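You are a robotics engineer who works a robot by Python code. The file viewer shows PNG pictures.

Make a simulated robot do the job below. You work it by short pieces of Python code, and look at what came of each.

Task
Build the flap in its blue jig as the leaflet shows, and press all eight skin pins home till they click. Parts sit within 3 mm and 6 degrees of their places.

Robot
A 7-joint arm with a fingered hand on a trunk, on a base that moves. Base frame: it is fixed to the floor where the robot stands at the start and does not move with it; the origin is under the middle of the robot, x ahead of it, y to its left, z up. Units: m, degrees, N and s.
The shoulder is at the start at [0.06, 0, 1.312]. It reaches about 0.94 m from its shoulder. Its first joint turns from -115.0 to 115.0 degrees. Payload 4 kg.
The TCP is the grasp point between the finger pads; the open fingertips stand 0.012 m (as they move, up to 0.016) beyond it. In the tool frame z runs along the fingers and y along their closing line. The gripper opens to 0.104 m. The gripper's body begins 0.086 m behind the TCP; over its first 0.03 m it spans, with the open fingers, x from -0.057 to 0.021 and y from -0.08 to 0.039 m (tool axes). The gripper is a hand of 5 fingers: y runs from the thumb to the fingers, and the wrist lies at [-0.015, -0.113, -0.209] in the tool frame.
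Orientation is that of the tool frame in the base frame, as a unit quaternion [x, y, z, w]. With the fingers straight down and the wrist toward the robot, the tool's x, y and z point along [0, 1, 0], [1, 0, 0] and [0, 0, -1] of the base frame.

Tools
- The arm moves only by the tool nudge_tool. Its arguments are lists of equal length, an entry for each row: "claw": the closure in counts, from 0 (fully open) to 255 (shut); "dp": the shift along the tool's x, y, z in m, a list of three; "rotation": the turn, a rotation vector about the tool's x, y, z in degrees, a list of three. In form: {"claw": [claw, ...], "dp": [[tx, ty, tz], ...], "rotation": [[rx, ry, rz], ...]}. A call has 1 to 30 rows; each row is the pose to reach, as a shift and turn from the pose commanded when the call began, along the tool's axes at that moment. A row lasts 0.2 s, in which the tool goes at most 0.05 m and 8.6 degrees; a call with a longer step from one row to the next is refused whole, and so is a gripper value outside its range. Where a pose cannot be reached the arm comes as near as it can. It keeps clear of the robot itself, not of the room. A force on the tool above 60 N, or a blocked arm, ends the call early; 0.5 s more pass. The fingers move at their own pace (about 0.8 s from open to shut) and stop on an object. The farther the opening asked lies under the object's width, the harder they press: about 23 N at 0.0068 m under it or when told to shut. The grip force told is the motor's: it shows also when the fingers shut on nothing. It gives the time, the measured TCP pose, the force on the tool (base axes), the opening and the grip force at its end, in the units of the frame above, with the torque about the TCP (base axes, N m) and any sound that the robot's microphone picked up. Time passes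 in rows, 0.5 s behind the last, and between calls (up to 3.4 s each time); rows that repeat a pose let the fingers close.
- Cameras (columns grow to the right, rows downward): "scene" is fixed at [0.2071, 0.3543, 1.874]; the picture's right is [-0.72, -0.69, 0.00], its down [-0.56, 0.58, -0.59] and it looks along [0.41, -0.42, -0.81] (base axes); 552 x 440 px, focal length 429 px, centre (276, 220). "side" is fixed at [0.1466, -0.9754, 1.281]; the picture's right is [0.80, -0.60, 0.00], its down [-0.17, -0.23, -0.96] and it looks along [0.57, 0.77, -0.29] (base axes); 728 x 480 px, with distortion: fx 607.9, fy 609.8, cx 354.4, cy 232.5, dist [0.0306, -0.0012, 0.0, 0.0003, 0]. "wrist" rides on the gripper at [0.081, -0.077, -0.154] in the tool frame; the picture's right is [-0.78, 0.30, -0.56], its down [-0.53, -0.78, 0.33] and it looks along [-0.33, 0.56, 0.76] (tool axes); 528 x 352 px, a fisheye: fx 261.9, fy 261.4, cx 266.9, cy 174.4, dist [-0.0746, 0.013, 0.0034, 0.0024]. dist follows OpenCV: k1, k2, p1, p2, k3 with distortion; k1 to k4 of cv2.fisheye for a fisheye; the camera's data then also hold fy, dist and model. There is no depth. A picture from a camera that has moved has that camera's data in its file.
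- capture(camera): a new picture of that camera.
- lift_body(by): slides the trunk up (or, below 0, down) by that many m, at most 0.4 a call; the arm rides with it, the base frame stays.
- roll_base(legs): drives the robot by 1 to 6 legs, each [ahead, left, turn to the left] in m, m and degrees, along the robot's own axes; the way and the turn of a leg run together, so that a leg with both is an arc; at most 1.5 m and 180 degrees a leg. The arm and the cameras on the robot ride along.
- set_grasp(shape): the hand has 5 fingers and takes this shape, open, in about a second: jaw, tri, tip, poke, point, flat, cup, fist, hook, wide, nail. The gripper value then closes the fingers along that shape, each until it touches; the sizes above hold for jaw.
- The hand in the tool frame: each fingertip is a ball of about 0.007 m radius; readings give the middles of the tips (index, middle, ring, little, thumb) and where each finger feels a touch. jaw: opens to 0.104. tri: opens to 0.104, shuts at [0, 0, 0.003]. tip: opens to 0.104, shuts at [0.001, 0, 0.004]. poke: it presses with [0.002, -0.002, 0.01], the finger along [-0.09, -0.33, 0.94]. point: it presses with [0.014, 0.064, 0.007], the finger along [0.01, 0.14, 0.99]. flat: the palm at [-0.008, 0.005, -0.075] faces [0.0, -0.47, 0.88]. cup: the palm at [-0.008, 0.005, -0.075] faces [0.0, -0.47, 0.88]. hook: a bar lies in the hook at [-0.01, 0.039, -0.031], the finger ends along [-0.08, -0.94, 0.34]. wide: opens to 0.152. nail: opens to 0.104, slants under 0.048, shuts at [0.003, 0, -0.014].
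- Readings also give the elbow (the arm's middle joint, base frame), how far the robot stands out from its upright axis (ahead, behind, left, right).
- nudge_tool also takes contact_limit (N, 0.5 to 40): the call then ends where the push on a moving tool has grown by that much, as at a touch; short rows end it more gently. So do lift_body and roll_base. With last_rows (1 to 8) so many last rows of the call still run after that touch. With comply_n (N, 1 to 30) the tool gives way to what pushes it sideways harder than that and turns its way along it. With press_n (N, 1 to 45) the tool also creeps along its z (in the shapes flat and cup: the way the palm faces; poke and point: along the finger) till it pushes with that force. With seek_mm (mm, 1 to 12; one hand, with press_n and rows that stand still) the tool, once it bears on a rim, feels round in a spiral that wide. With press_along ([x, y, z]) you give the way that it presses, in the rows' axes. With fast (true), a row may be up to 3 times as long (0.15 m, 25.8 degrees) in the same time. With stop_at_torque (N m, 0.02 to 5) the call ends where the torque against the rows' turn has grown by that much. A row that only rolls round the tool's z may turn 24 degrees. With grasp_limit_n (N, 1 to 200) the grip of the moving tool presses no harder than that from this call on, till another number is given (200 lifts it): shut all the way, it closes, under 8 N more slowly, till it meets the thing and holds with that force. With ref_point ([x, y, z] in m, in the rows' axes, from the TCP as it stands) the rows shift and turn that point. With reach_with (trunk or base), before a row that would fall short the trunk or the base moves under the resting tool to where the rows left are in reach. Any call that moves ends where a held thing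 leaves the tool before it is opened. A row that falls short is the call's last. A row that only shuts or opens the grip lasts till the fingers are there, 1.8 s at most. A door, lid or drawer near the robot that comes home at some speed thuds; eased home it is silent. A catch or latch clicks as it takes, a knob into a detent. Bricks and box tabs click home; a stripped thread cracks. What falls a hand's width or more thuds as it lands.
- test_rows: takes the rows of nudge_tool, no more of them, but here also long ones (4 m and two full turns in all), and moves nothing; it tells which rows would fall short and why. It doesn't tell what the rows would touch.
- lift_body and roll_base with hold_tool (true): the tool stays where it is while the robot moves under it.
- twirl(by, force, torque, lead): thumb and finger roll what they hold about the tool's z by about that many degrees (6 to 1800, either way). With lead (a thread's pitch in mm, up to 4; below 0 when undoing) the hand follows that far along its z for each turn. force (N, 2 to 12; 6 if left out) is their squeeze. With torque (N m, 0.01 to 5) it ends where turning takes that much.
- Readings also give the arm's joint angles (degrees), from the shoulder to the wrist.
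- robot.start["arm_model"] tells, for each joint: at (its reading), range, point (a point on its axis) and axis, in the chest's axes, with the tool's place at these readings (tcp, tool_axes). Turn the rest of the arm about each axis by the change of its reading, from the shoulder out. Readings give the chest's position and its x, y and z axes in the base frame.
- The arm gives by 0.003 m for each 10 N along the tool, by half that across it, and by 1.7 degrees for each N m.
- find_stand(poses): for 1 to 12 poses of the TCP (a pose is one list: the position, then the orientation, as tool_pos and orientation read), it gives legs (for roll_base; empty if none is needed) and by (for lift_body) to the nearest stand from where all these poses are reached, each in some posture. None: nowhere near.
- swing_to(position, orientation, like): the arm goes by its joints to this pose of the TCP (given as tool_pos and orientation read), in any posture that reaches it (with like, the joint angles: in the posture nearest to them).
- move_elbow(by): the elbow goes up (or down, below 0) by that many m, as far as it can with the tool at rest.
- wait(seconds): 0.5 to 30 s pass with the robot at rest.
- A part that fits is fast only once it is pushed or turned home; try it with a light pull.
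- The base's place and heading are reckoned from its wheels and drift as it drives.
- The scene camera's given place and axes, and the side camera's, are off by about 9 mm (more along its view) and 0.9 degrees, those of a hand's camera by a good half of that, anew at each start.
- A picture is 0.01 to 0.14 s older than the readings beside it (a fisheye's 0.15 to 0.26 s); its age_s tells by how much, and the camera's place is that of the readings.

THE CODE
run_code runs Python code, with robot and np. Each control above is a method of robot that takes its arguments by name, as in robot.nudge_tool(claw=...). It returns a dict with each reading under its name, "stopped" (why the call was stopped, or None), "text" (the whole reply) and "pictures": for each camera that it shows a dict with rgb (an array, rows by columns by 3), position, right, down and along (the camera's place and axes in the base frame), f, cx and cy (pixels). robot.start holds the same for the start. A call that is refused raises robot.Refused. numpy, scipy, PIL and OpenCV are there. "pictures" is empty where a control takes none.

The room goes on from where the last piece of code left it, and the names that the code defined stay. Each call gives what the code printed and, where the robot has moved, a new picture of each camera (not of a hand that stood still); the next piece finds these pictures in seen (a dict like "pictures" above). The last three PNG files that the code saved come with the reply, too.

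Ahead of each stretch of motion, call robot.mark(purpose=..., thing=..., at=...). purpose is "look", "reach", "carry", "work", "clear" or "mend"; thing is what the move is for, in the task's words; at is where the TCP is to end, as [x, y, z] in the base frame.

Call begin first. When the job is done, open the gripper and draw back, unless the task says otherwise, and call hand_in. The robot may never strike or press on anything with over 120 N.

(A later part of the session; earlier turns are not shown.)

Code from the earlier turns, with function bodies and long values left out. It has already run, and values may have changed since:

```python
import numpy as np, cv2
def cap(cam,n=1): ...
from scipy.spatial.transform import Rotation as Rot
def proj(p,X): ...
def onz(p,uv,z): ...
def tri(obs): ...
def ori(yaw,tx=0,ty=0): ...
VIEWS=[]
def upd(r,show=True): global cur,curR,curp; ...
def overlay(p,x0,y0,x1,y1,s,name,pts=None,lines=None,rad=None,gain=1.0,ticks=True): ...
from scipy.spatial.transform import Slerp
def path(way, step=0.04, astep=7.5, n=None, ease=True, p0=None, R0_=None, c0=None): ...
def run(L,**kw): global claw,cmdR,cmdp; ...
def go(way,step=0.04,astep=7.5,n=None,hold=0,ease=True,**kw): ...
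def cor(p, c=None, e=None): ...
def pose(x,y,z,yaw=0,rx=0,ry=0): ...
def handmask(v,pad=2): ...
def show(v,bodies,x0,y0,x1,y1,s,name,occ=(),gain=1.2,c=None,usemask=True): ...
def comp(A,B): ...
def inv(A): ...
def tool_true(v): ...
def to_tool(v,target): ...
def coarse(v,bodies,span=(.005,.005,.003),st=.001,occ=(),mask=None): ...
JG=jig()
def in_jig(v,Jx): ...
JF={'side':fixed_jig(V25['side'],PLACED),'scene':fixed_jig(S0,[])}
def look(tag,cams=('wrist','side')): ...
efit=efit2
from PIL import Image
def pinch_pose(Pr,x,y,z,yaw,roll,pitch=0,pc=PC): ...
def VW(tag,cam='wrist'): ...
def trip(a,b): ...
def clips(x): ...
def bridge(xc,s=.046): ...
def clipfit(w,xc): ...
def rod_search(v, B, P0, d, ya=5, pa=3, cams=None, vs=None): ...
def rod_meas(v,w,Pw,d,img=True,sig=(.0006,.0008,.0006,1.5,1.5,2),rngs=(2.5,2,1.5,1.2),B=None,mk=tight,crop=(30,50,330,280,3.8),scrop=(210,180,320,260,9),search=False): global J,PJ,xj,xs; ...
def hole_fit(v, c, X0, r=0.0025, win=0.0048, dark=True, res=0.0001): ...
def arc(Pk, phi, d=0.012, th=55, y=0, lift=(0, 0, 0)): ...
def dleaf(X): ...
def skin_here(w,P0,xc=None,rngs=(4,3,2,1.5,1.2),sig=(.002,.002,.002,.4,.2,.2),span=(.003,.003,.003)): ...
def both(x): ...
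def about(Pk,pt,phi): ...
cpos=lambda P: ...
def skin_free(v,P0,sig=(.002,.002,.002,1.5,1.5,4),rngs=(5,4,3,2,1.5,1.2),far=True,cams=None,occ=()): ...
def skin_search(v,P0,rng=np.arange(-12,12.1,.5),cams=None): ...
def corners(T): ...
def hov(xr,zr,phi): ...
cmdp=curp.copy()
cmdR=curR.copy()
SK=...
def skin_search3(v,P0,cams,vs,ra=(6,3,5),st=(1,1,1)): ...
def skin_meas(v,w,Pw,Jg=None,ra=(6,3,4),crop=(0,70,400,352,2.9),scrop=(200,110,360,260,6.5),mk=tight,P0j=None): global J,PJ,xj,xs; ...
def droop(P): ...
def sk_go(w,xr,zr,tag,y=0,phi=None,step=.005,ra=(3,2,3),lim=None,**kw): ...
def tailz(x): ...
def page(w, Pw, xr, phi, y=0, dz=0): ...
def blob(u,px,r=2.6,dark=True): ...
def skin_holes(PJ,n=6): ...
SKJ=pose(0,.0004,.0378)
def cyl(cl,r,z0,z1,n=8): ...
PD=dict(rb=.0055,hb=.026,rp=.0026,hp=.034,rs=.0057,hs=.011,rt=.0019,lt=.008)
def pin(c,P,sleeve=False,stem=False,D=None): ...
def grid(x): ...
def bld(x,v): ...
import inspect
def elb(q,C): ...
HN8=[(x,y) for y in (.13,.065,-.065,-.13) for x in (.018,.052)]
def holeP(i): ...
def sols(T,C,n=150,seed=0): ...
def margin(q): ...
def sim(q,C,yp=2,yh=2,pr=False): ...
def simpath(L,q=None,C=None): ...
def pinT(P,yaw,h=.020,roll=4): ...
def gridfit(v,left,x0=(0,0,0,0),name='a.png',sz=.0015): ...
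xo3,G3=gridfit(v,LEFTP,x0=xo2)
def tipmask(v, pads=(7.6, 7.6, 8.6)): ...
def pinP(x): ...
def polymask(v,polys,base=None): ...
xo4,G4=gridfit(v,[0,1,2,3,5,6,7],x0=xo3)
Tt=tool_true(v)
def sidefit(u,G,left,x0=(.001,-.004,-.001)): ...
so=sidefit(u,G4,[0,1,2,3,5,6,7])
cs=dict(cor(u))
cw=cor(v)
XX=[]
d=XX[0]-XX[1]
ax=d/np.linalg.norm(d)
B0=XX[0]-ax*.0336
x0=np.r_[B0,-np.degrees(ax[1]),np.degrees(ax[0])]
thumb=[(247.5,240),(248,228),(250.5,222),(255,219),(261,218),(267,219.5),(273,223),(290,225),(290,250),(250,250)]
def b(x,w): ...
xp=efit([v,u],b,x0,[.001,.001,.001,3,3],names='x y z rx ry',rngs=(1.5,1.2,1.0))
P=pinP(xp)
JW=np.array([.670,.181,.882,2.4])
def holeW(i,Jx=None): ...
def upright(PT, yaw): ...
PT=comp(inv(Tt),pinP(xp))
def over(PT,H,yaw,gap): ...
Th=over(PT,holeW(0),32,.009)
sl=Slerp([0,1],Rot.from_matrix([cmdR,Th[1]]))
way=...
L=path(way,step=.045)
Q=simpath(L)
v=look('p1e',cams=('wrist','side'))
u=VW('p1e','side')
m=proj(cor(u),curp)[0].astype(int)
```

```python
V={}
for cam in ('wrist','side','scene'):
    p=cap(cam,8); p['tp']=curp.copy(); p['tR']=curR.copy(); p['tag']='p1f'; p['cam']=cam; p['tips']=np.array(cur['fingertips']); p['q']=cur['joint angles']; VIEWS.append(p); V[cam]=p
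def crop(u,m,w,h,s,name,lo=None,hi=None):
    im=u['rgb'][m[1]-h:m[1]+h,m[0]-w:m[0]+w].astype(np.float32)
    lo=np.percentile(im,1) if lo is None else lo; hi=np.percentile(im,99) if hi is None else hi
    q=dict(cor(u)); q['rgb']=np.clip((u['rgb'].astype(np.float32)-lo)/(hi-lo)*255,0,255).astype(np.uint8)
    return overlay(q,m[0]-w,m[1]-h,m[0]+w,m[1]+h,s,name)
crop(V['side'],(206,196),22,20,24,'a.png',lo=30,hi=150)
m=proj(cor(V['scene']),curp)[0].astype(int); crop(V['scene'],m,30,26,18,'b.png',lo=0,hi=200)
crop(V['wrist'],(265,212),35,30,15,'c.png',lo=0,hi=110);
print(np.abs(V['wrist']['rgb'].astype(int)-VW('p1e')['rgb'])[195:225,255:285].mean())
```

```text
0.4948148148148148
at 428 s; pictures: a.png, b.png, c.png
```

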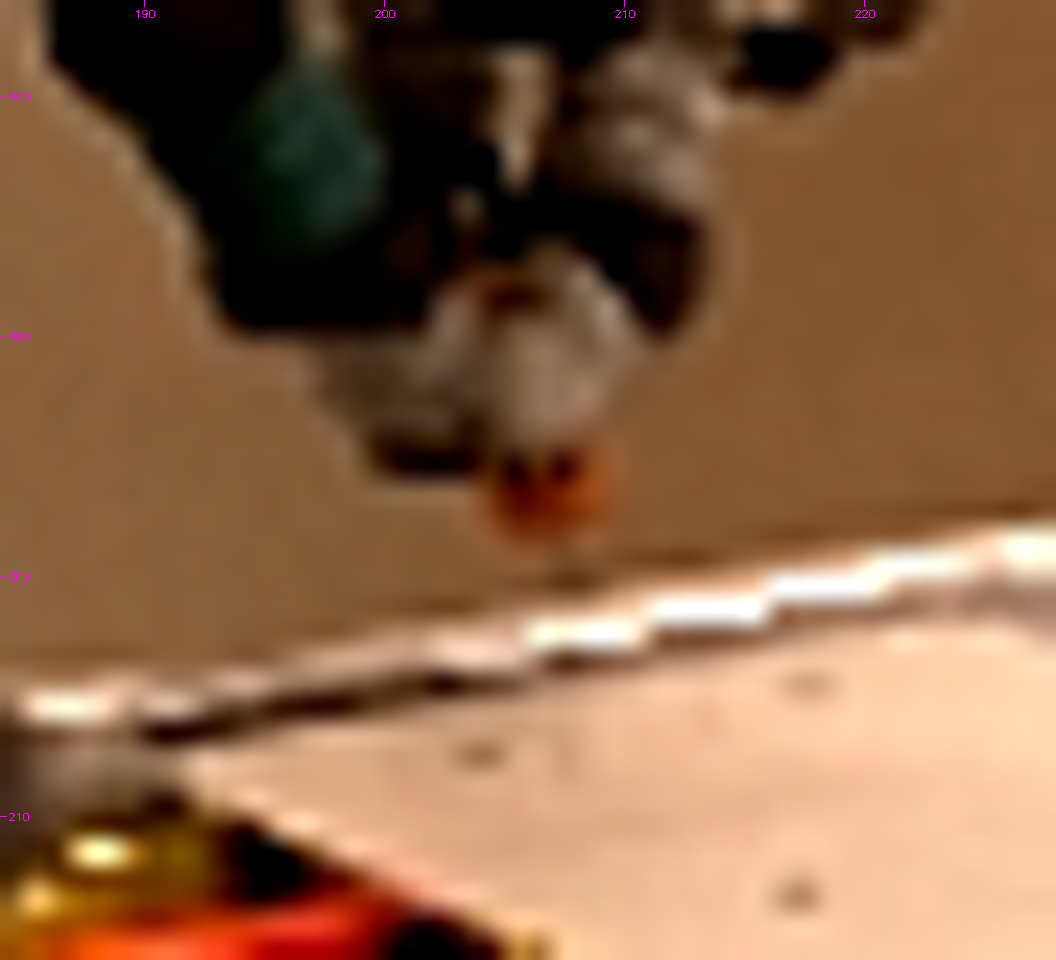

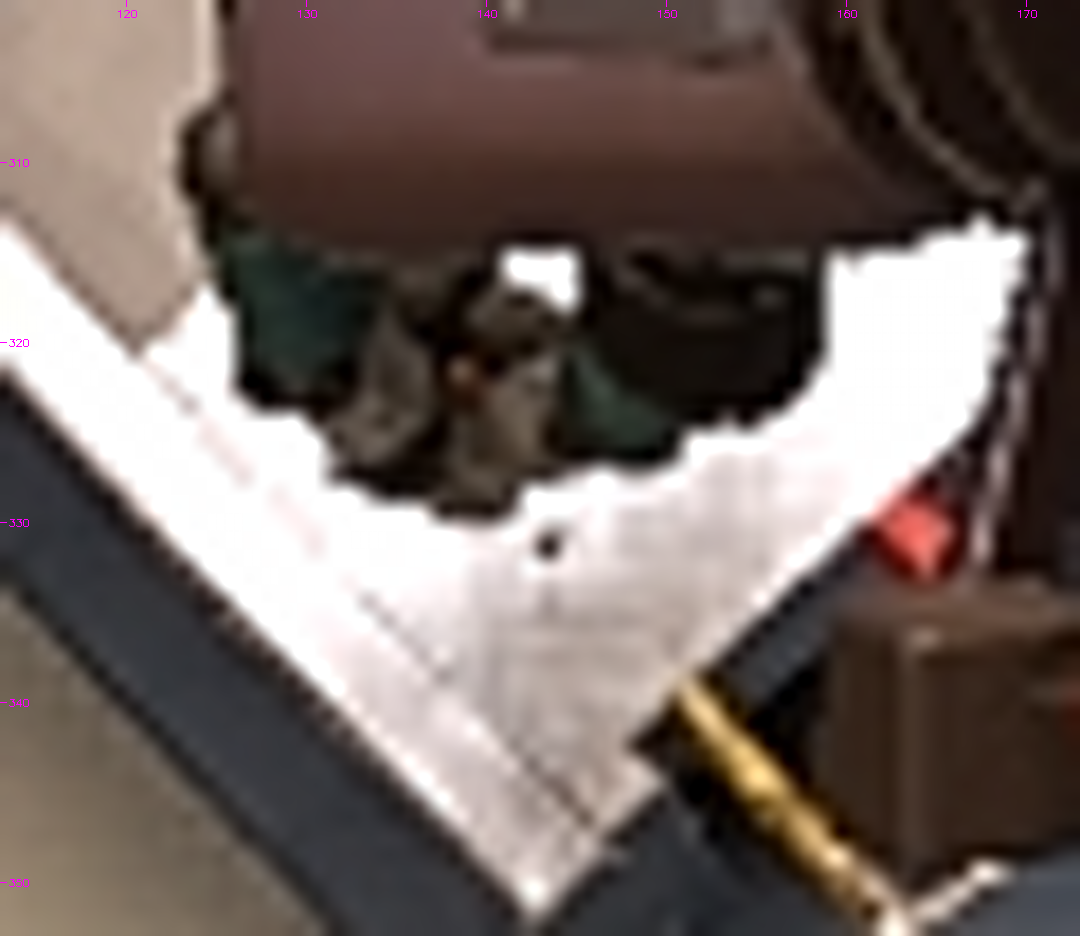

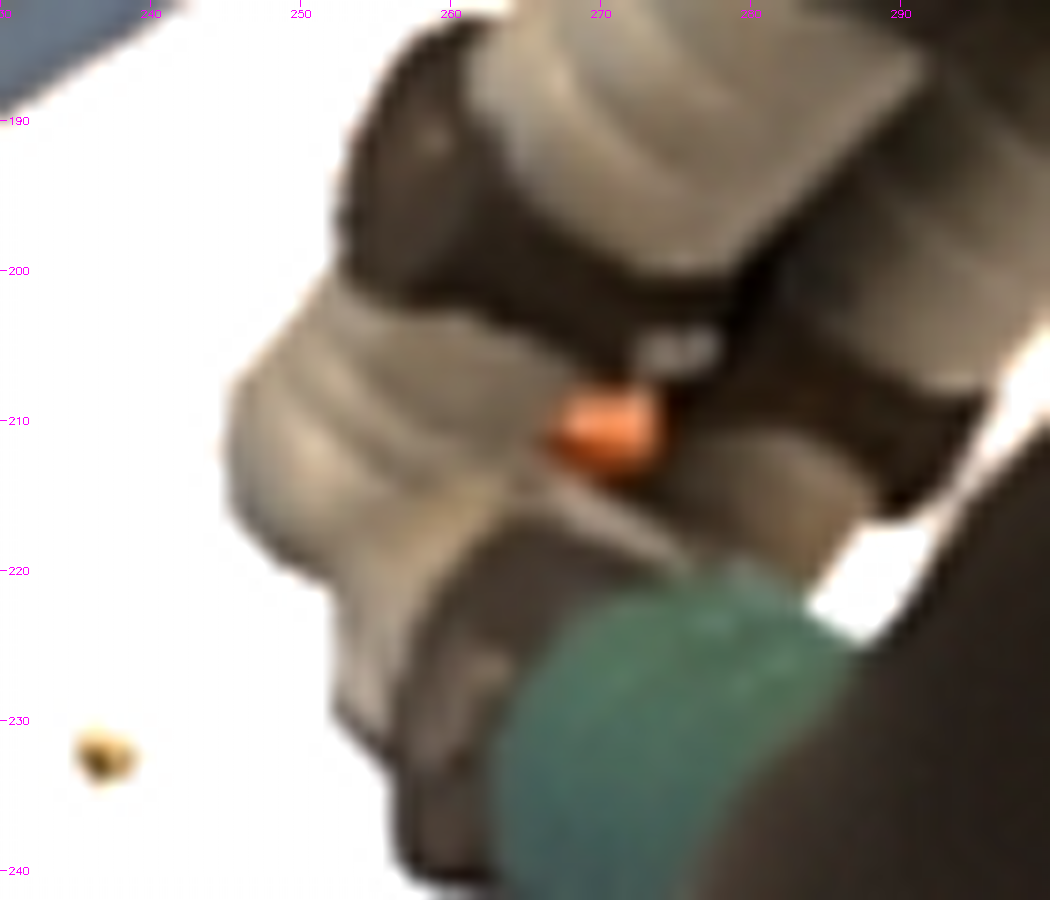

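```python
w=V['wrist']; u=V['side']; sc=V['scene']
def skinfit(w,x0,name='a.png',holes=range(8),mask=None):
    def b(x,v):
        J_=pose(*x[:6]); return [(JG,J_),(SK,comp(J_,SKJ))]
    x=np.r_[x0,0,0][:6].astype(float)
    if mask is not None: w['mask']=mask
    x[:3]+=coarse(w,b(x,w),span=(.005,.005,.002))
    x=efit([w],b,x,[.002]*3+[.15,.1,.1],names='jx jy jz jyaw rx ry',rngs=(2,1.5,1.2))
    show(w,b(x,w),60,130,420,352,3,name); w['jig']=x; return x
xw=skinfit(w,JW)
cw=in_jig(w,xw)
for i in range(8):
    X=np.array([*HN8[i],.0378]); px=proj(cw,X)[0]
    if 5<px[0]<520 and 5<px[1]<345 and not handmask(w)[int(px[1]),int(px[0])]:
        b_=blob(w,px,r=3.6); print('wrist hole',i,px.round(1),b_.round(1),((onz(cw,b_,.0378)-X)*1e3).round(1))
cs=in_jig(u,JF['side']); es=[]
for i in range(8):
    X=np.array([*HN8[i],.0378]); px=proj(cs,X)[0]; b_=blob(u,px,r=2.4); es.append(b_-px); print('side hole',i,px.round(1),(b_-px).round(2))
```

```text
n, mad: [(737, 0.19)]
jx 0.6709(0.0001), jy 0.1798(0.0000), jz 0.8824(0.0001), jyaw 2.6387(0.0383), rx -0.0859(0.0525), ry -0.0529(0.0638)
wrist hole 0 [237.1 232.5] [236.9 232.6] [-0.3  0.1  0. ]
wrist hole 5 [372.6 341.4] [372.2 341.7] [-0.6  0.5  0. ]
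side hole 0 [204.1 207.5] [-0.09 -0.39]
side hole 1 [217.6 205.1] [-0.22 -2.5 ]
side hole 2 [217.3 213.3] [-0.03  0.01]
side hole 3 [231.  210.7] [-0.13 -0.23]
side hole 4 [246.6 226.2] [ 0.27 -1.29]
side hole 5 [260.9 223.2] [-0.1  -0.05]
side hole 6 [263.1 233.4] [-0.03 -0.38]
side hole 7 [277.6 230.2] [-0.06 -0.63]
at 428 s; pictures: a.png
```

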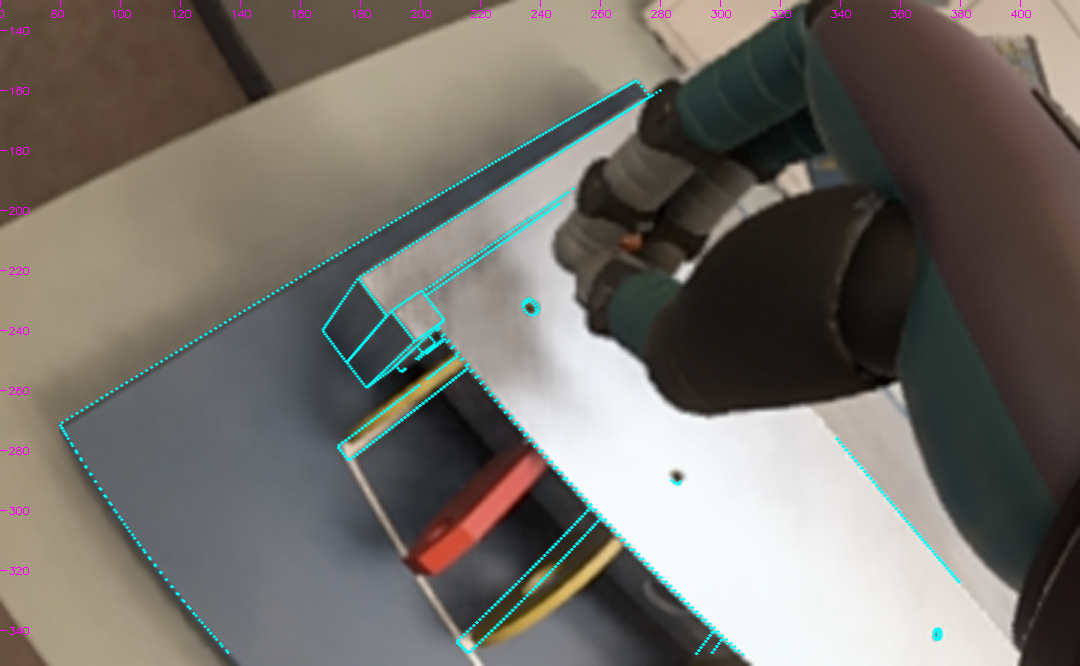

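```python
from scipy.optimize import least_squares
cs=in_jig(u,JF['side']); cs['cx']=cs['cx']-.08; cs['cy']=cs['cy']-.2
cc_=in_jig(sc,JF['scene']); X=np.array([*HN8[0],.0378]); e=blob(sc,proj(cc_,X)[0],r=2.2)-proj(cc_,X)[0]; print('scene hole res',e); cc_['cx']+=e[0]; cc_['cy']+=e[1]
TJ=comp(inv(pose(*xw)),tool_true(w))
tc=TJ[0]+np.array([[6.9,9,-.3],[-3.8,10.9,-2]])*1e-3@TJ[1].T
def res(x,full=True):
    P=pinP(x); a=P[1][:,2]; pt=lambda h:P[0]+a*h
    r=list((proj(cs,pt(.0336))[0]-(203.5,184.2))/[.4,.6])+list((proj(cs,pt(0))[0]-(206.8,197.7))/[.3,.4])+[(proj(cs,pt(-.0065))[0][0]-207.6)/.4]
    r+=list((proj(cw,pt(.0336))[0]-(275.2,203.3))/[.8,1.])
    for t in tc: d=t-P[0]; r.append((np.linalg.norm(d-a*(d@a))-.0058)/.001)
    d=tc.mean(0)-P[0]; r+=list((d-a*(d@a))/.002)
    return np.array(r)
x0=np.r_[TJ[0]+TJ[1]@[0,.012,.018],0,0]
s=least_squares(res,x0,x_scale=[.001]*3+[1,1]); cov=np.linalg.inv(s.jac.T@s.jac); print(s.x,np.sqrt(np.diag(cov)),s.fun.round(1))
P=pinP(s.x); Pt=comp(inv(TJ),P); print('tool: bottom',(Pt[0]*1e3).round(1),'axis',np.degrees(Pt[1][:,2]).round(1),'tip-hole mm',((P[0]-P[1][:,2]*.0095-X)*1e3).round(1))
def showpin(v,c,P,m,w_,h_,s_,name,lo,hi):
    q=dict(c); q['rgb']=np.clip((v['rgb'].astype(np.float32)-lo)/(hi-lo)*255,0,255).astype(np.uint8); im=overlay(q,m[0]-w_,m[1]-h_,m[0]+w_,m[1]+h_,s_,None)
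    cl=(c['position']-P[0])@P[1]; a=np.arctan2(cl[1],cl[0]); t=np.linspace(0,2*np.pi,28)
    pts=[np.c_[r*np.cos(t),r*np.sin(t),0*t+h] for r,h in ((.0056,0),(.0056,.0262),(.0027,.0336))]
    hh=np.linspace(0,.0262,14)
    for sg in (1,-1): pts.append(np.c_[0*hh+.0056*np.cos(a+sg*np.pi/2),0*hh+.0056*np.sin(a+sg*np.pi/2),hh])
    pts.append(np.c_[np.zeros((5,2)),np.linspace(0,-PD['lt'],5)])
    for U in proj(c,P[0]+np.vstack(pts)@P[1].T): cv2.circle(im,tuple(int(k) for k in (U-[m[0]-w_,m[1]-h_])*s_*16),20,(0,255,255),-1,cv2.LINE_AA,4)
    if name: Image.fromarray(im).save(name)
    return im
showpin(u,cs,P,(206,196),22,20,24,'a.png',30,150); showpin(sc,cc_,P,(141,324),16,14,30,'b.png',0,160); showpin(w,cw,P,(260,212),35,30,15,'c.png',0,110);
```

```text
scene hole res [-0.309  -0.1248]
[  0.0282   0.1333   0.0586   6.2585 -13.4844] [0.0011 0.0021 0.0007 3.8826 1.9871] [-0.7  0.5 -0.2 -0.4 -0.5 -0.5 -0.2  1.2 -1.  -1.2 -0.2 -0.3]
tool: bottom [-1.3 13.5 20.5] axis [  5.4  -3.2 -57. ] tip-hole mm [12.4  4.4 11.6]
at 428 s; pictures: a.png, b.png, c.png
```

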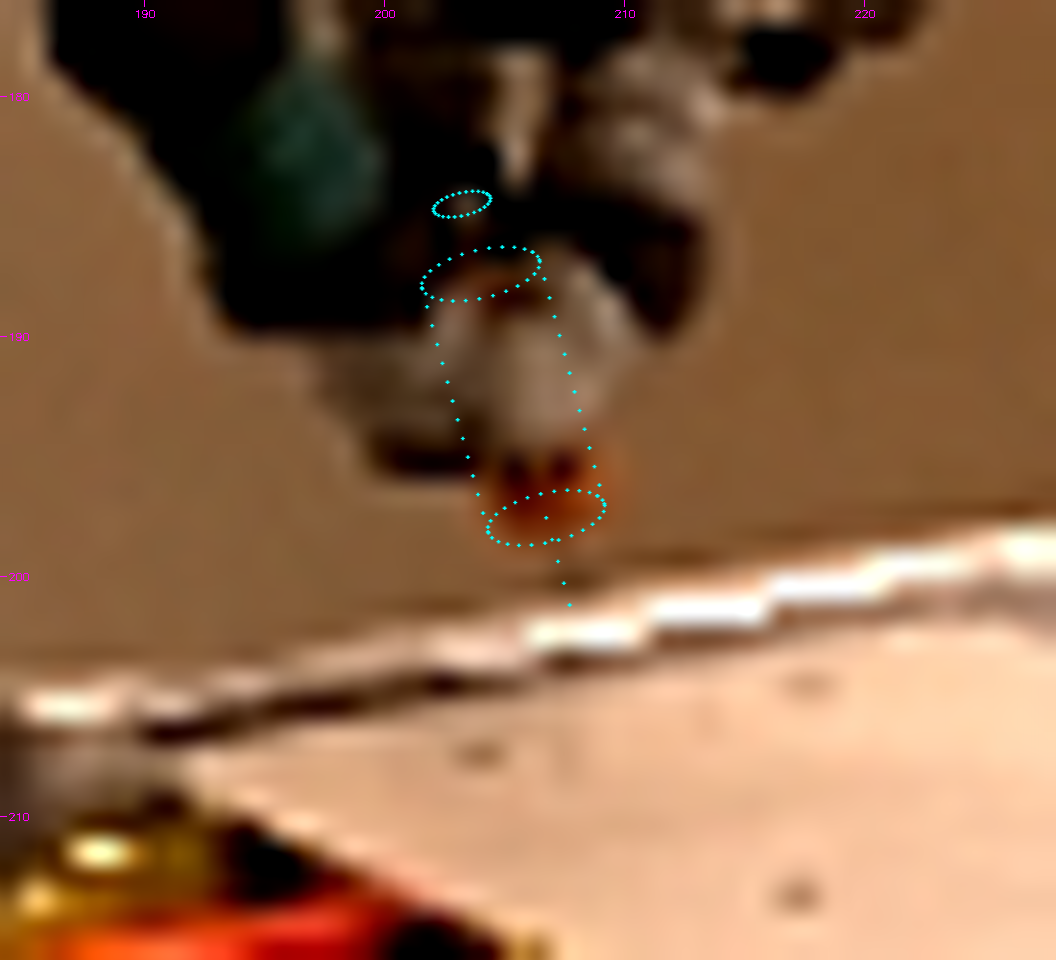

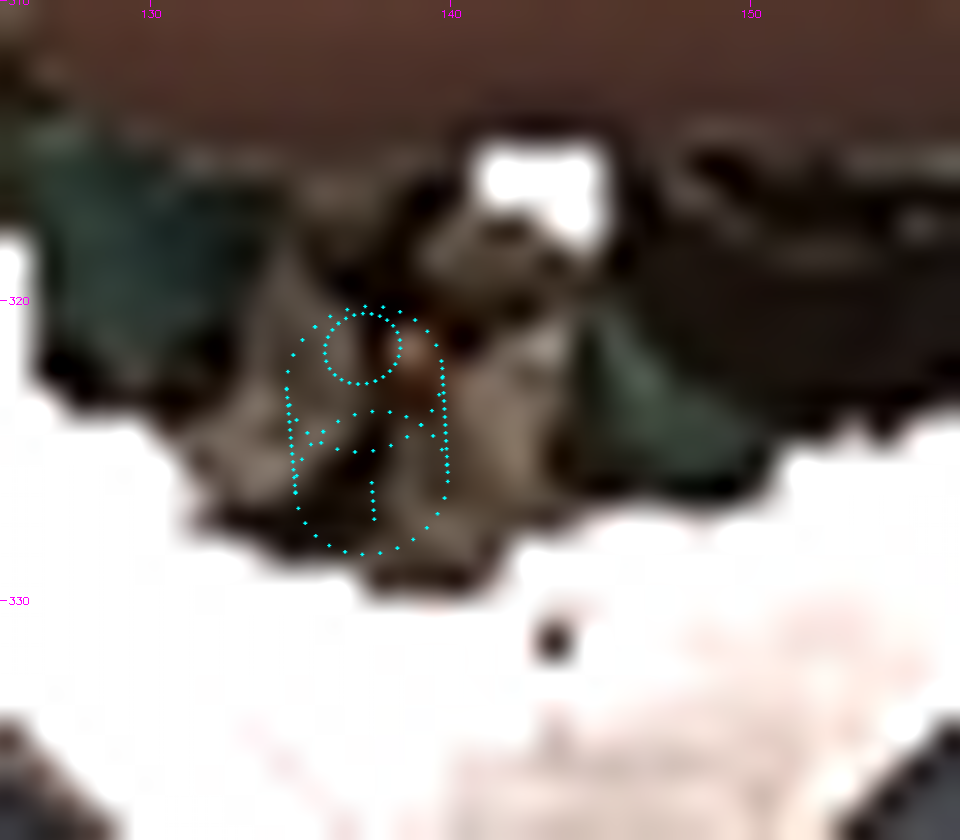

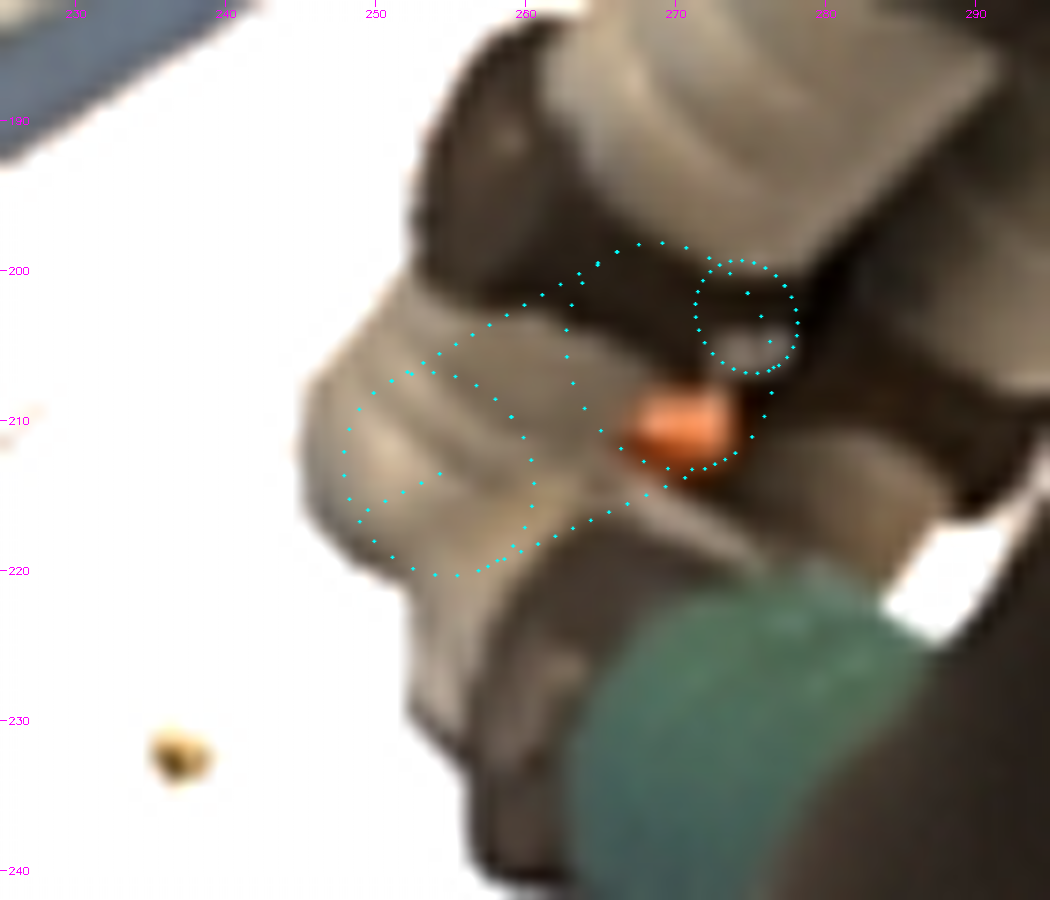

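```python
OBS1=dict(cs=cs,cw=cw,TJ=TJ,tc=tc)
PT=Pt
Th=over(PT,holeW(0,xw[:4]),78,.0045); p,R=to_tool(w,Th)
L=path([(p,R,255)],astep=6); Q=simpath(L); print(len(L),Q[-1].round(),Q[:,7].max())
assert Q[:,7].max()<.5
robot.mark(purpose='mend',thing='skin pin',at=[float(a) for a in p])
r=go([(p,R,255)],astep=6,hold=3)
def look3(tag,n=6):
    V={}
    for cam in ('wrist','side','scene'):
        p=cap(cam,n); p['tp']=curp.copy(); p['tR']=curR.copy(); p['tag']=tag; p['cam']=cam; p['tips']=np.array(cur['fingertips']); p['q']=cur['joint angles']; VIEWS.append(p); V[cam]=p
    return V['wrist'],V['side'],V['scene']
w,u,sc=look3('p1g')
print((np.array(cur['fingertips'])[[0,1,4]]*1e3).round(1).tolist())
xw=skinfit(w,xw[:4],name=None); cw=in_jig(w,xw); TJ=comp(inv(pose(*xw)),tool_true(w)); P=comp(TJ,PT)
print('tip-hole',((P[0]-P[1][:,2]*.0095-X)*1e3).round(1),np.degrees(P[1][:2,2]).round(1))
showpin(u,cs,P,(204,198),22,20,24,'a.png',30,170); showpin(sc,cc_,P,(143,326),16,14,30,'b.png',0,200); showpin(w,cw,P,(260,212),35,30,15,'c.png',0,200);
```

```text
11 [-29.  64. -10.  36.  42.  67. -62.   0.] 5.536552734424331e-13
t 431.1 pos [0.6818 0.3011 0.9544] pos-cmd mm [ 0.4 -0.   0.2] rot-cmd [ 0.12  0.12 -0.36] F [-0.4, 0.1, 0.2] T [0.04, 0.04, 0.01] open 0.0011 grip 8.7 q [-29.3, 64.2, -10.0, 35.0, 41.9, 67.6, -61.6] stopped None
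   > mean force: [-0.37, -0.13, -0.12]
   > touch: [[0.0062, 0.0087, 0.0002], [-0.004, 0.0107, -0.0023], -, -, -]
   > joints allow a turn about the tool's z of: [110.0, -10.0]
[[7.4, 4.9, 3.3], [-8.6, 3.0, 2.0], [0.1, 0.4, 0.2]]
n, mad: [(799, 0.25)]
jx 0.6708(0.0001), jy 0.1817(0.0001), jz 0.8824(0.0001), jyaw 2.7093(0.0423), rx -0.0643(0.0772), ry 0.2421(0.0404)
tip-hole [1.3 0.1 4.3] [ 0.  -0.1]
at 431 s; pictures: scene, wrist, side, a.png, b.png, c.png
```

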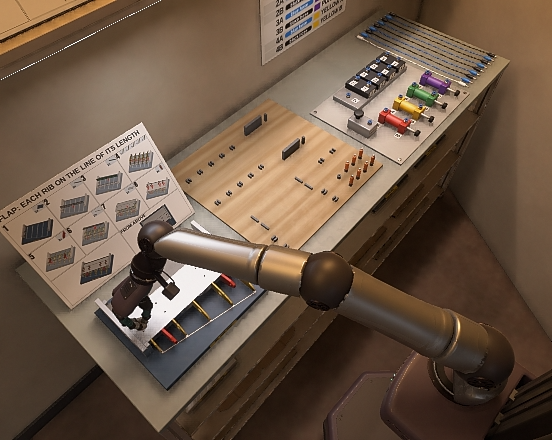

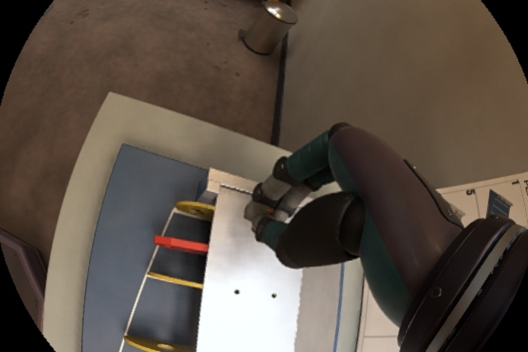

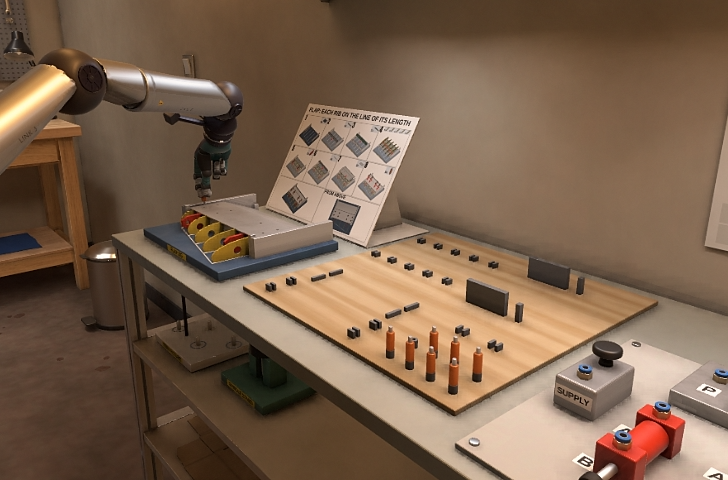

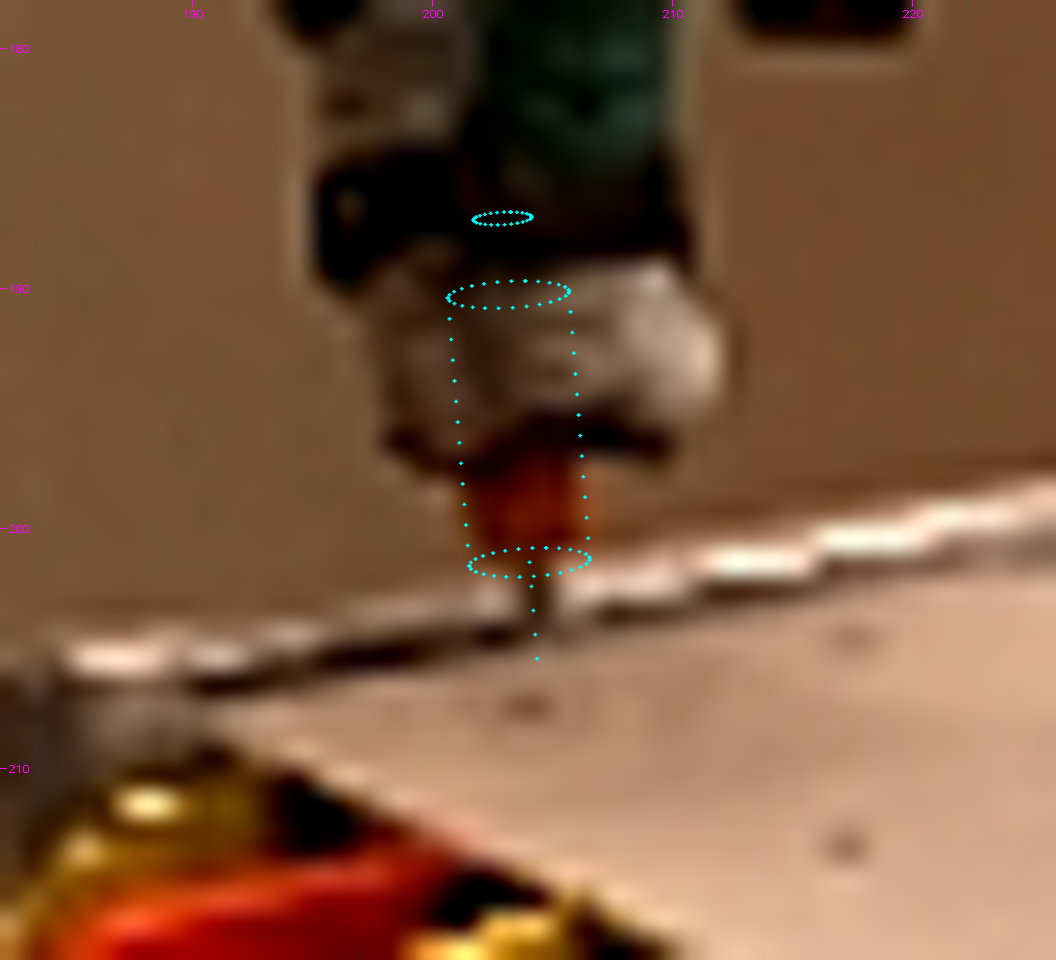

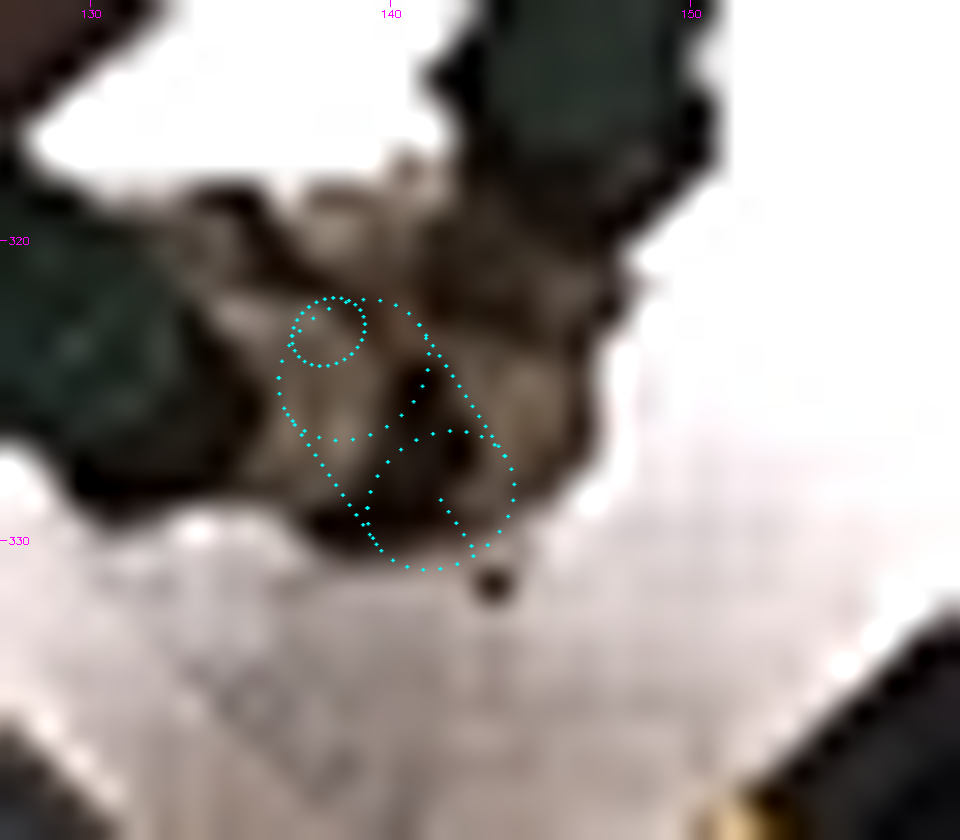

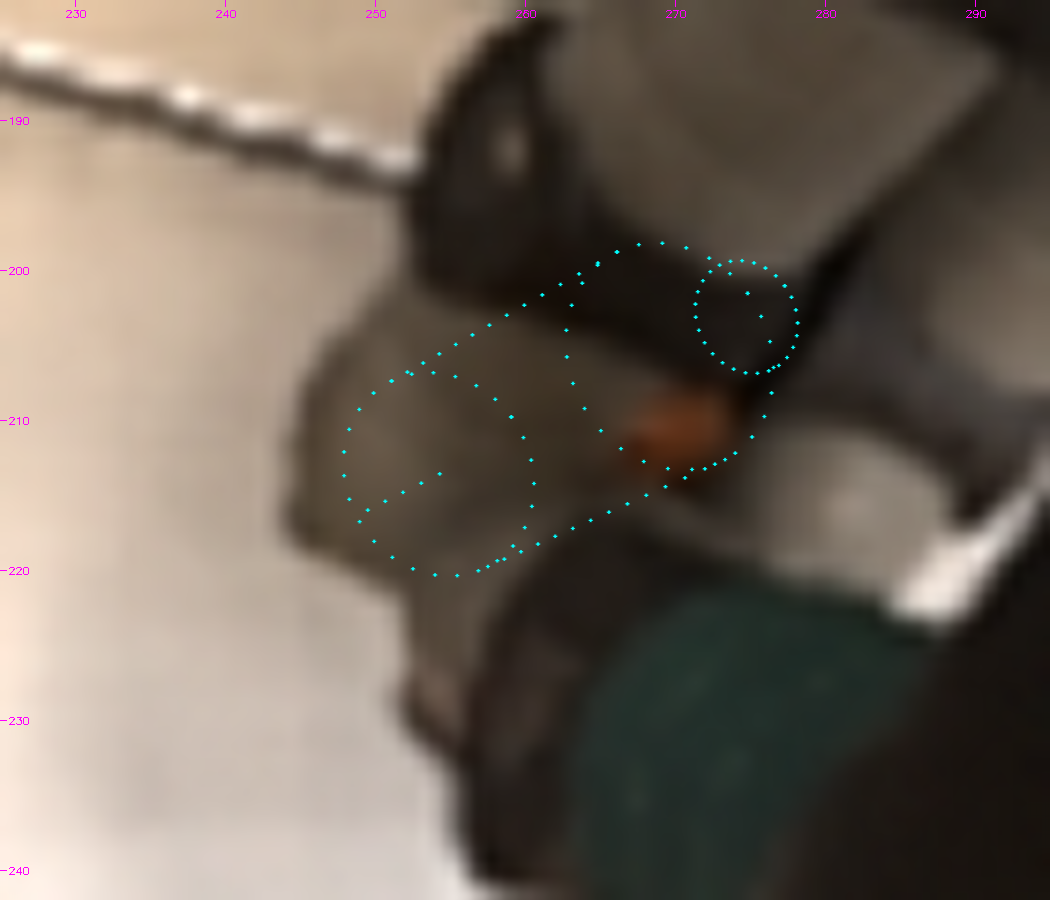

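```python
robot.mark(purpose='carry',thing='skin pin',at=[float(a) for a in cmdp+[-.0013,0,-.0138]])
Rj=pose(*xw)[1]; tgt=curp+Rj@np.array([-.0013,.0001,0]); z0=curp[2]
p=cmdp+(tgt-curp)+[0,0,-.002]
r=run([(p,cmdR,255)]*2)
e=tgt-curp; e[2]=0; print('residual',(e*1e3).round(1))
p=cmdp+e*.8
r=run([(p+[0,0,-.001*k],cmdR,255) for k in (.5,2,3.5,5,6.5,8)],contact_limit=2)
print('down',(z0-curp[2])*1e3,'lat',((tgt-curp)[:2]*1e3).round(1))
w,u,sc=look3('p1h')
print((np.array(cur['fingertips'])[[0,1,4]]*1e3).round(1).tolist())
xw=skinfit(w,xw[:4],name=None); cw=in_jig(w,xw); TJ=comp(inv(pose(*xw)),tool_true(w)); P=comp(TJ,PT)
print('tip-hole',((P[0]-P[1][:,2]*.0095-X)*1e3).round(1),np.degrees(P[1][:2,2]).round(1))
showpin(u,cs,P,(204,198),22,20,24,'a.png',30,170); showpin(sc,cc_,P,(143,326),16,14,30,'b.png',0,200); showpin(w,cw,P,(260,212),35,30,15,'c.png',0,200);
```

```text
t 431.8 pos [0.6811 0.3029 0.9538] pos-cmd mm [1.  1.7 1.6] rot-cmd [ 0.01  0.13 -0.36] F [-0.1, -0.9, 0.5] T [0.01, 0.02, 0.01] open 0.0011 grip 9.4 q [-29.5, 64.2, -10.0, 35.2, 41.9, 67.3, -61.6] stopped None
   > touch: [[0.0062, 0.0078, -0.0004], [-0.0042, 0.0109, -0.0026], -, -, -]
   > joints allow a turn about the tool's z of: [110.0, -10.0]
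residual [-0.6 -1.8  0. ]
t 433.6 pos [0.6799 0.3015 0.9472] pos-cmd mm [0. 0. 0.] rot-cmd [ 0.01  0.13 -0.36] F [0.3, 0.5, -0.1] T [-0.01, 0.03, -0.01] open 0.0001 grip 9.2 q [-29.5, 63.9, -9.7, 36.7, 41.9, 66.4, -62.4] stopped stopped in row 6: the force on the tool changed by as much as was asked; the commanded pose now lies on the row's line, as far along as the tool got
   > touch: [-, [-0.0038, 0.0087, -0.0017], -, -, -]
   > joints allow a turn about the tool's z of: [120.0, -10.0]
   > stopped in row 6: the force on the tool changed by as much as was asked; the commanded pose now lies on the row's line, as far along as the tool got
down 7.199999999999984 lat [ 0.6 -0.4]
[[8.2, 3.5, 3.6], [-8.6, 3.0, 2.0], [0.1, 0.4, 0.2]]
n, mad: [(776, 0.25)]
jx 0.6711(0.0001), jy 0.1817(0.0001), jz 0.8826(0.0001), jyaw 2.6107(0.0431), rx -0.0774(0.0752), ry 0.1662(0.0395)
tip-hole [-1.4 -0.3 -3.5] [ 0.1 -0.1]
at 434 s; pictures: scene, wrist, side, a.png, b.png, c.png
```

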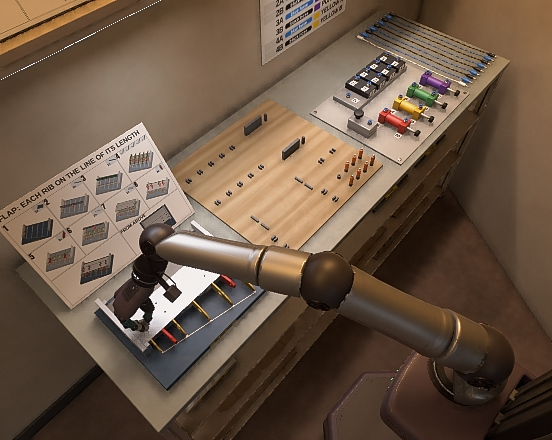

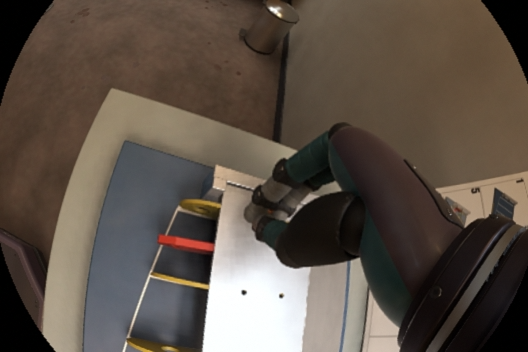

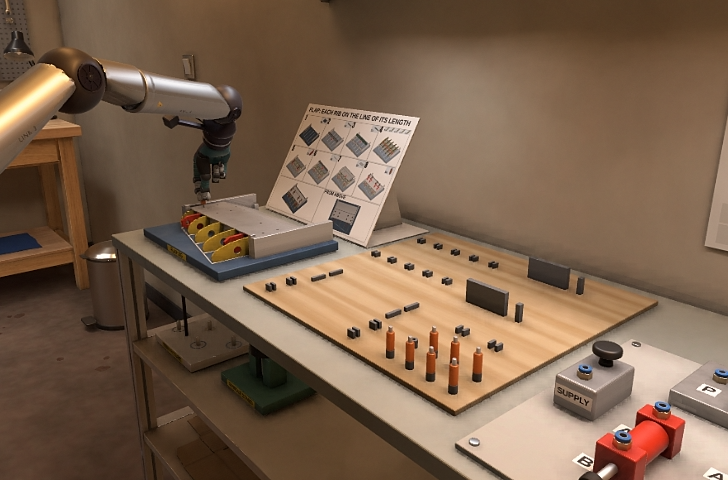

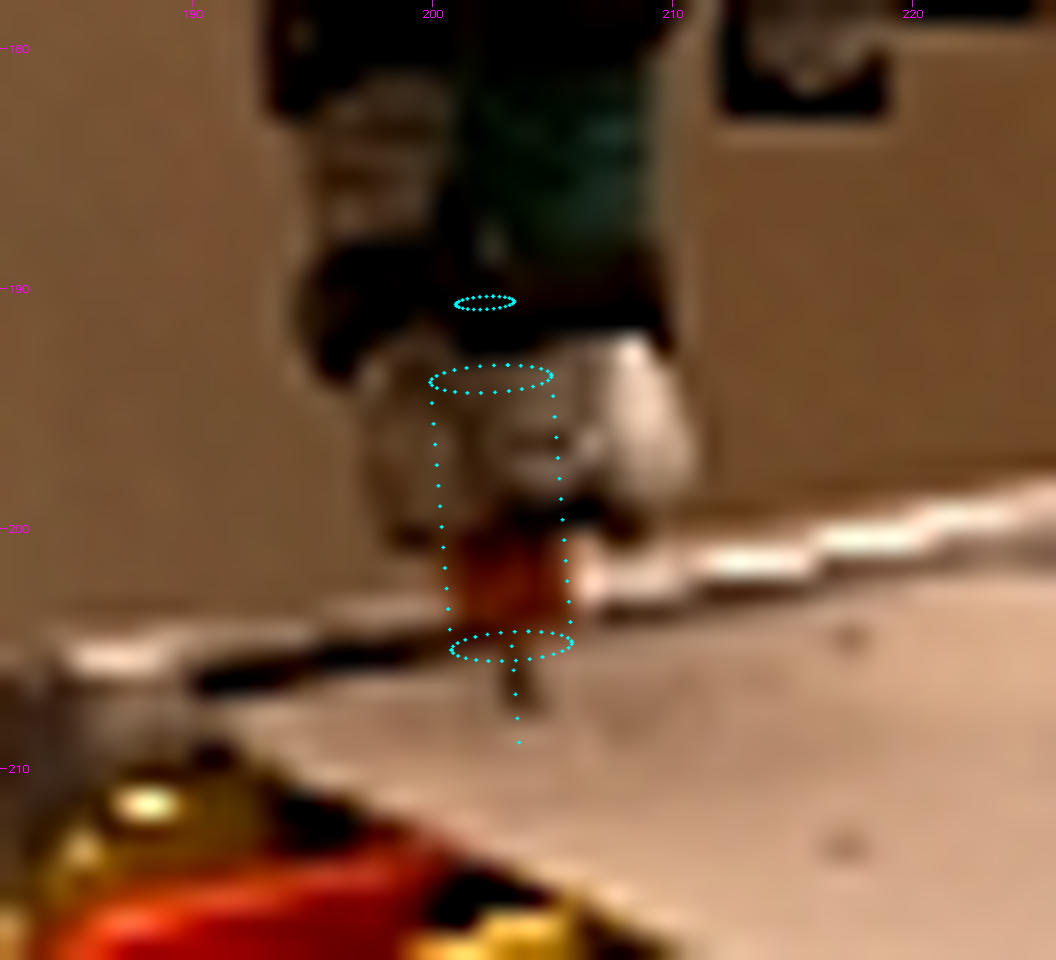

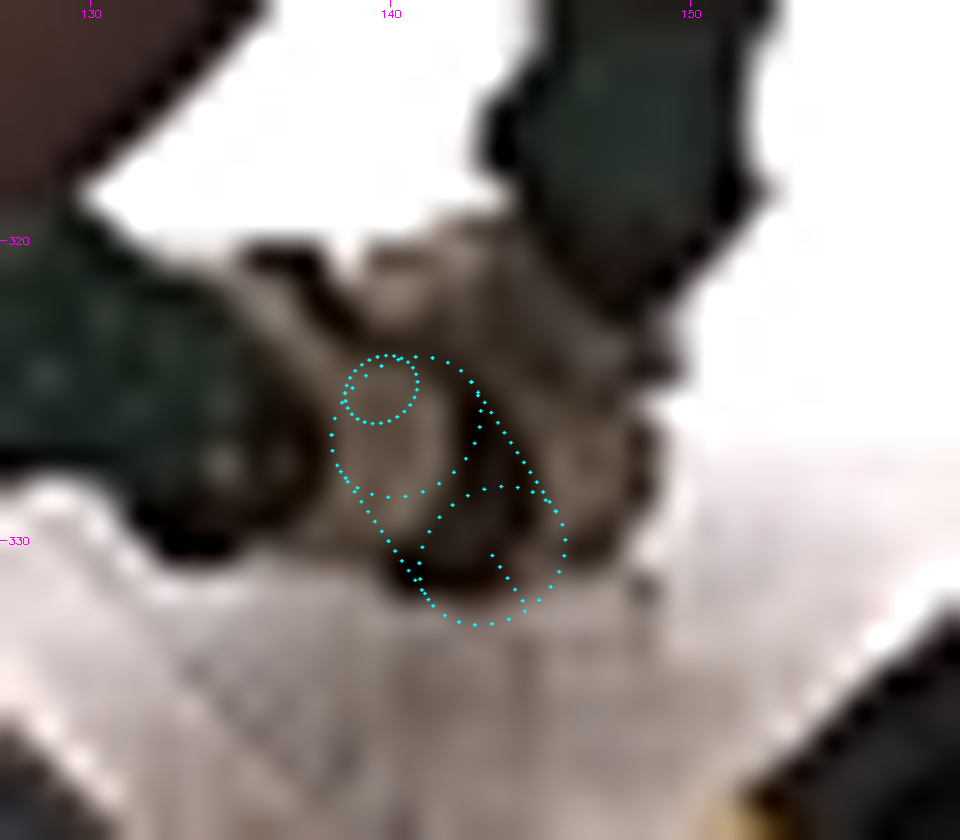

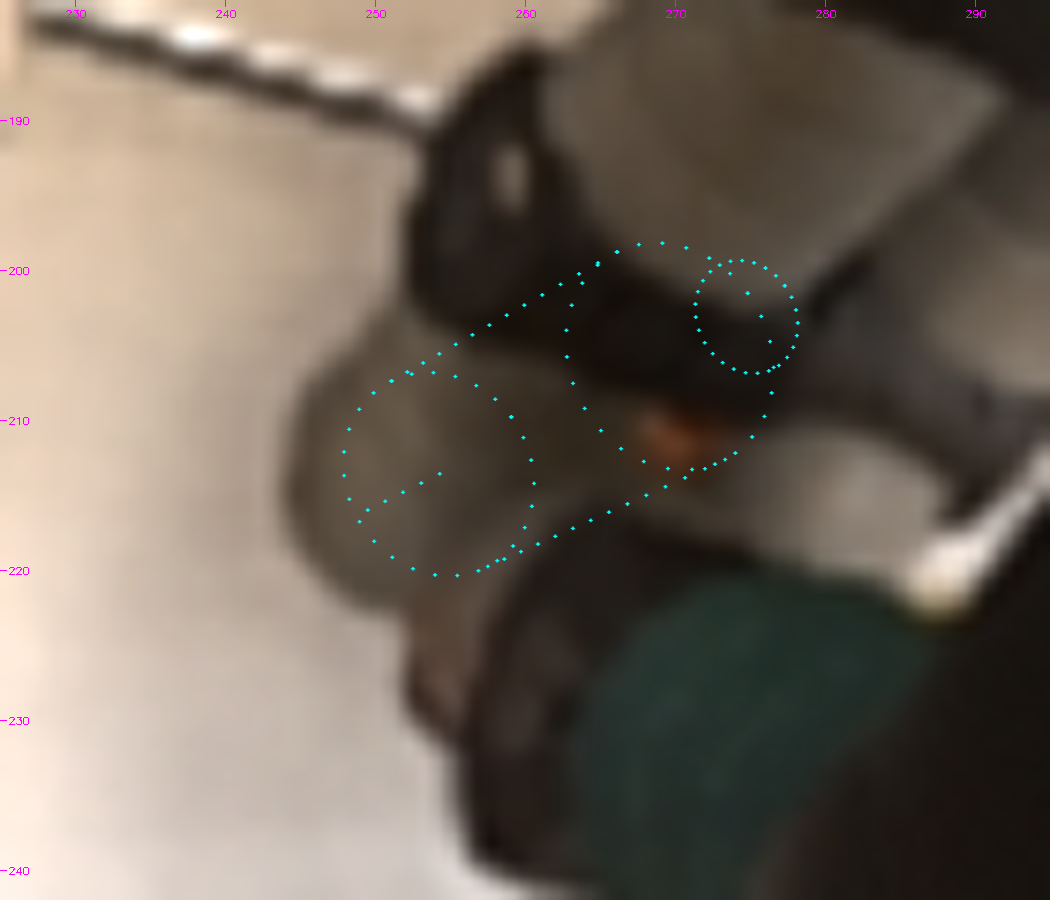

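```python
robot.mark(purpose='work',thing='skin pin',at=[float(a) for a in cmdp+[.001,0,-.006]])
p=cmdp+Rj@np.array([.0012,.0002,0]); z0=curp[2]
r=run([(p+[0,0,-.001*k],cmdR,255) for k in (.5,2,3.5,5,6.5)],contact_limit=6)
print('down',(z0-curp[2])*1e3)
def chk(tag,i,PT,lo=(30,0,0),hi=(170,200,200)):
    global w,u,sc,xw,cw,TJ,P,X
    w,u,sc=look3(tag); X=np.array([HN8[i][0],HN8[i][1]+.0002,.0378])
    print((np.array(cur['fingertips'])[[0,1,4]]*1e3).round(1).tolist())
    xw=skinfit(w,xw[:4],name=None); cw=in_jig(w,xw); TJ=comp(inv(pose(*xw)),tool_true(w)); P=comp(TJ,PT) if PT is not None else pose(*X)
    print('tip-hole',((P[0]-P[1][:,2]*PD['lt']-X)*1e3).round(1),np.degrees(P[1][:2,2]).round(1))
    showpin(u,cs,P,proj(cs,X+[0,0,.02])[0].astype(int),22,20,24,'a.png',lo[0],hi[0]); showpin(sc,cc_,P,proj(cc_,X+[0,0,.02])[0].astype(int),16,14,30,'b.png',lo[1],hi[1]); showpin(w,cw,P,(258,216),38,30,14,'c.png',lo[2],hi[2])
chk('p1i',0,PT)
```

```text
t 435.2 pos [0.6822 0.3004 0.9433] pos-cmd mm [ 1.1 -1.4  2.6] rot-cmd [ 0.12  0.12 -0.36] F [-0.2, 0.4, 1.0] T [0.04, -0.01, -0.02] open 0.0001 grip 9.1 q [-29.3, 64.5, -9.5, 36.3, 41.9, 66.1, -62.6] stopped None
   > touch: [[0.0067, 0.0127, -0.0094], [-0.004, 0.0157, -0.0055], -, -, -]
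   > joints allow a turn about the tool's z of: [120.0, -10.0]
down 3.9000000000000146
[[8.2, 3.5, 3.6], [-9.2, 2.1, 2.1], [1.0, 1.4, 0.6]]
n, mad: [(764, 0.25)]
jx 0.6701(0.0001), jy 0.1819(0.0001), jz 0.8825(0.0001), jyaw 2.6203(0.0425), rx -0.0642(0.0737), ry 0.2127(0.0396)
tip-hole [ 0.1 -0.3 -7.5] [ 0.1 -0.1]
at 435 s; pictures: scene, wrist, side, a.png, b.png, c.png
```

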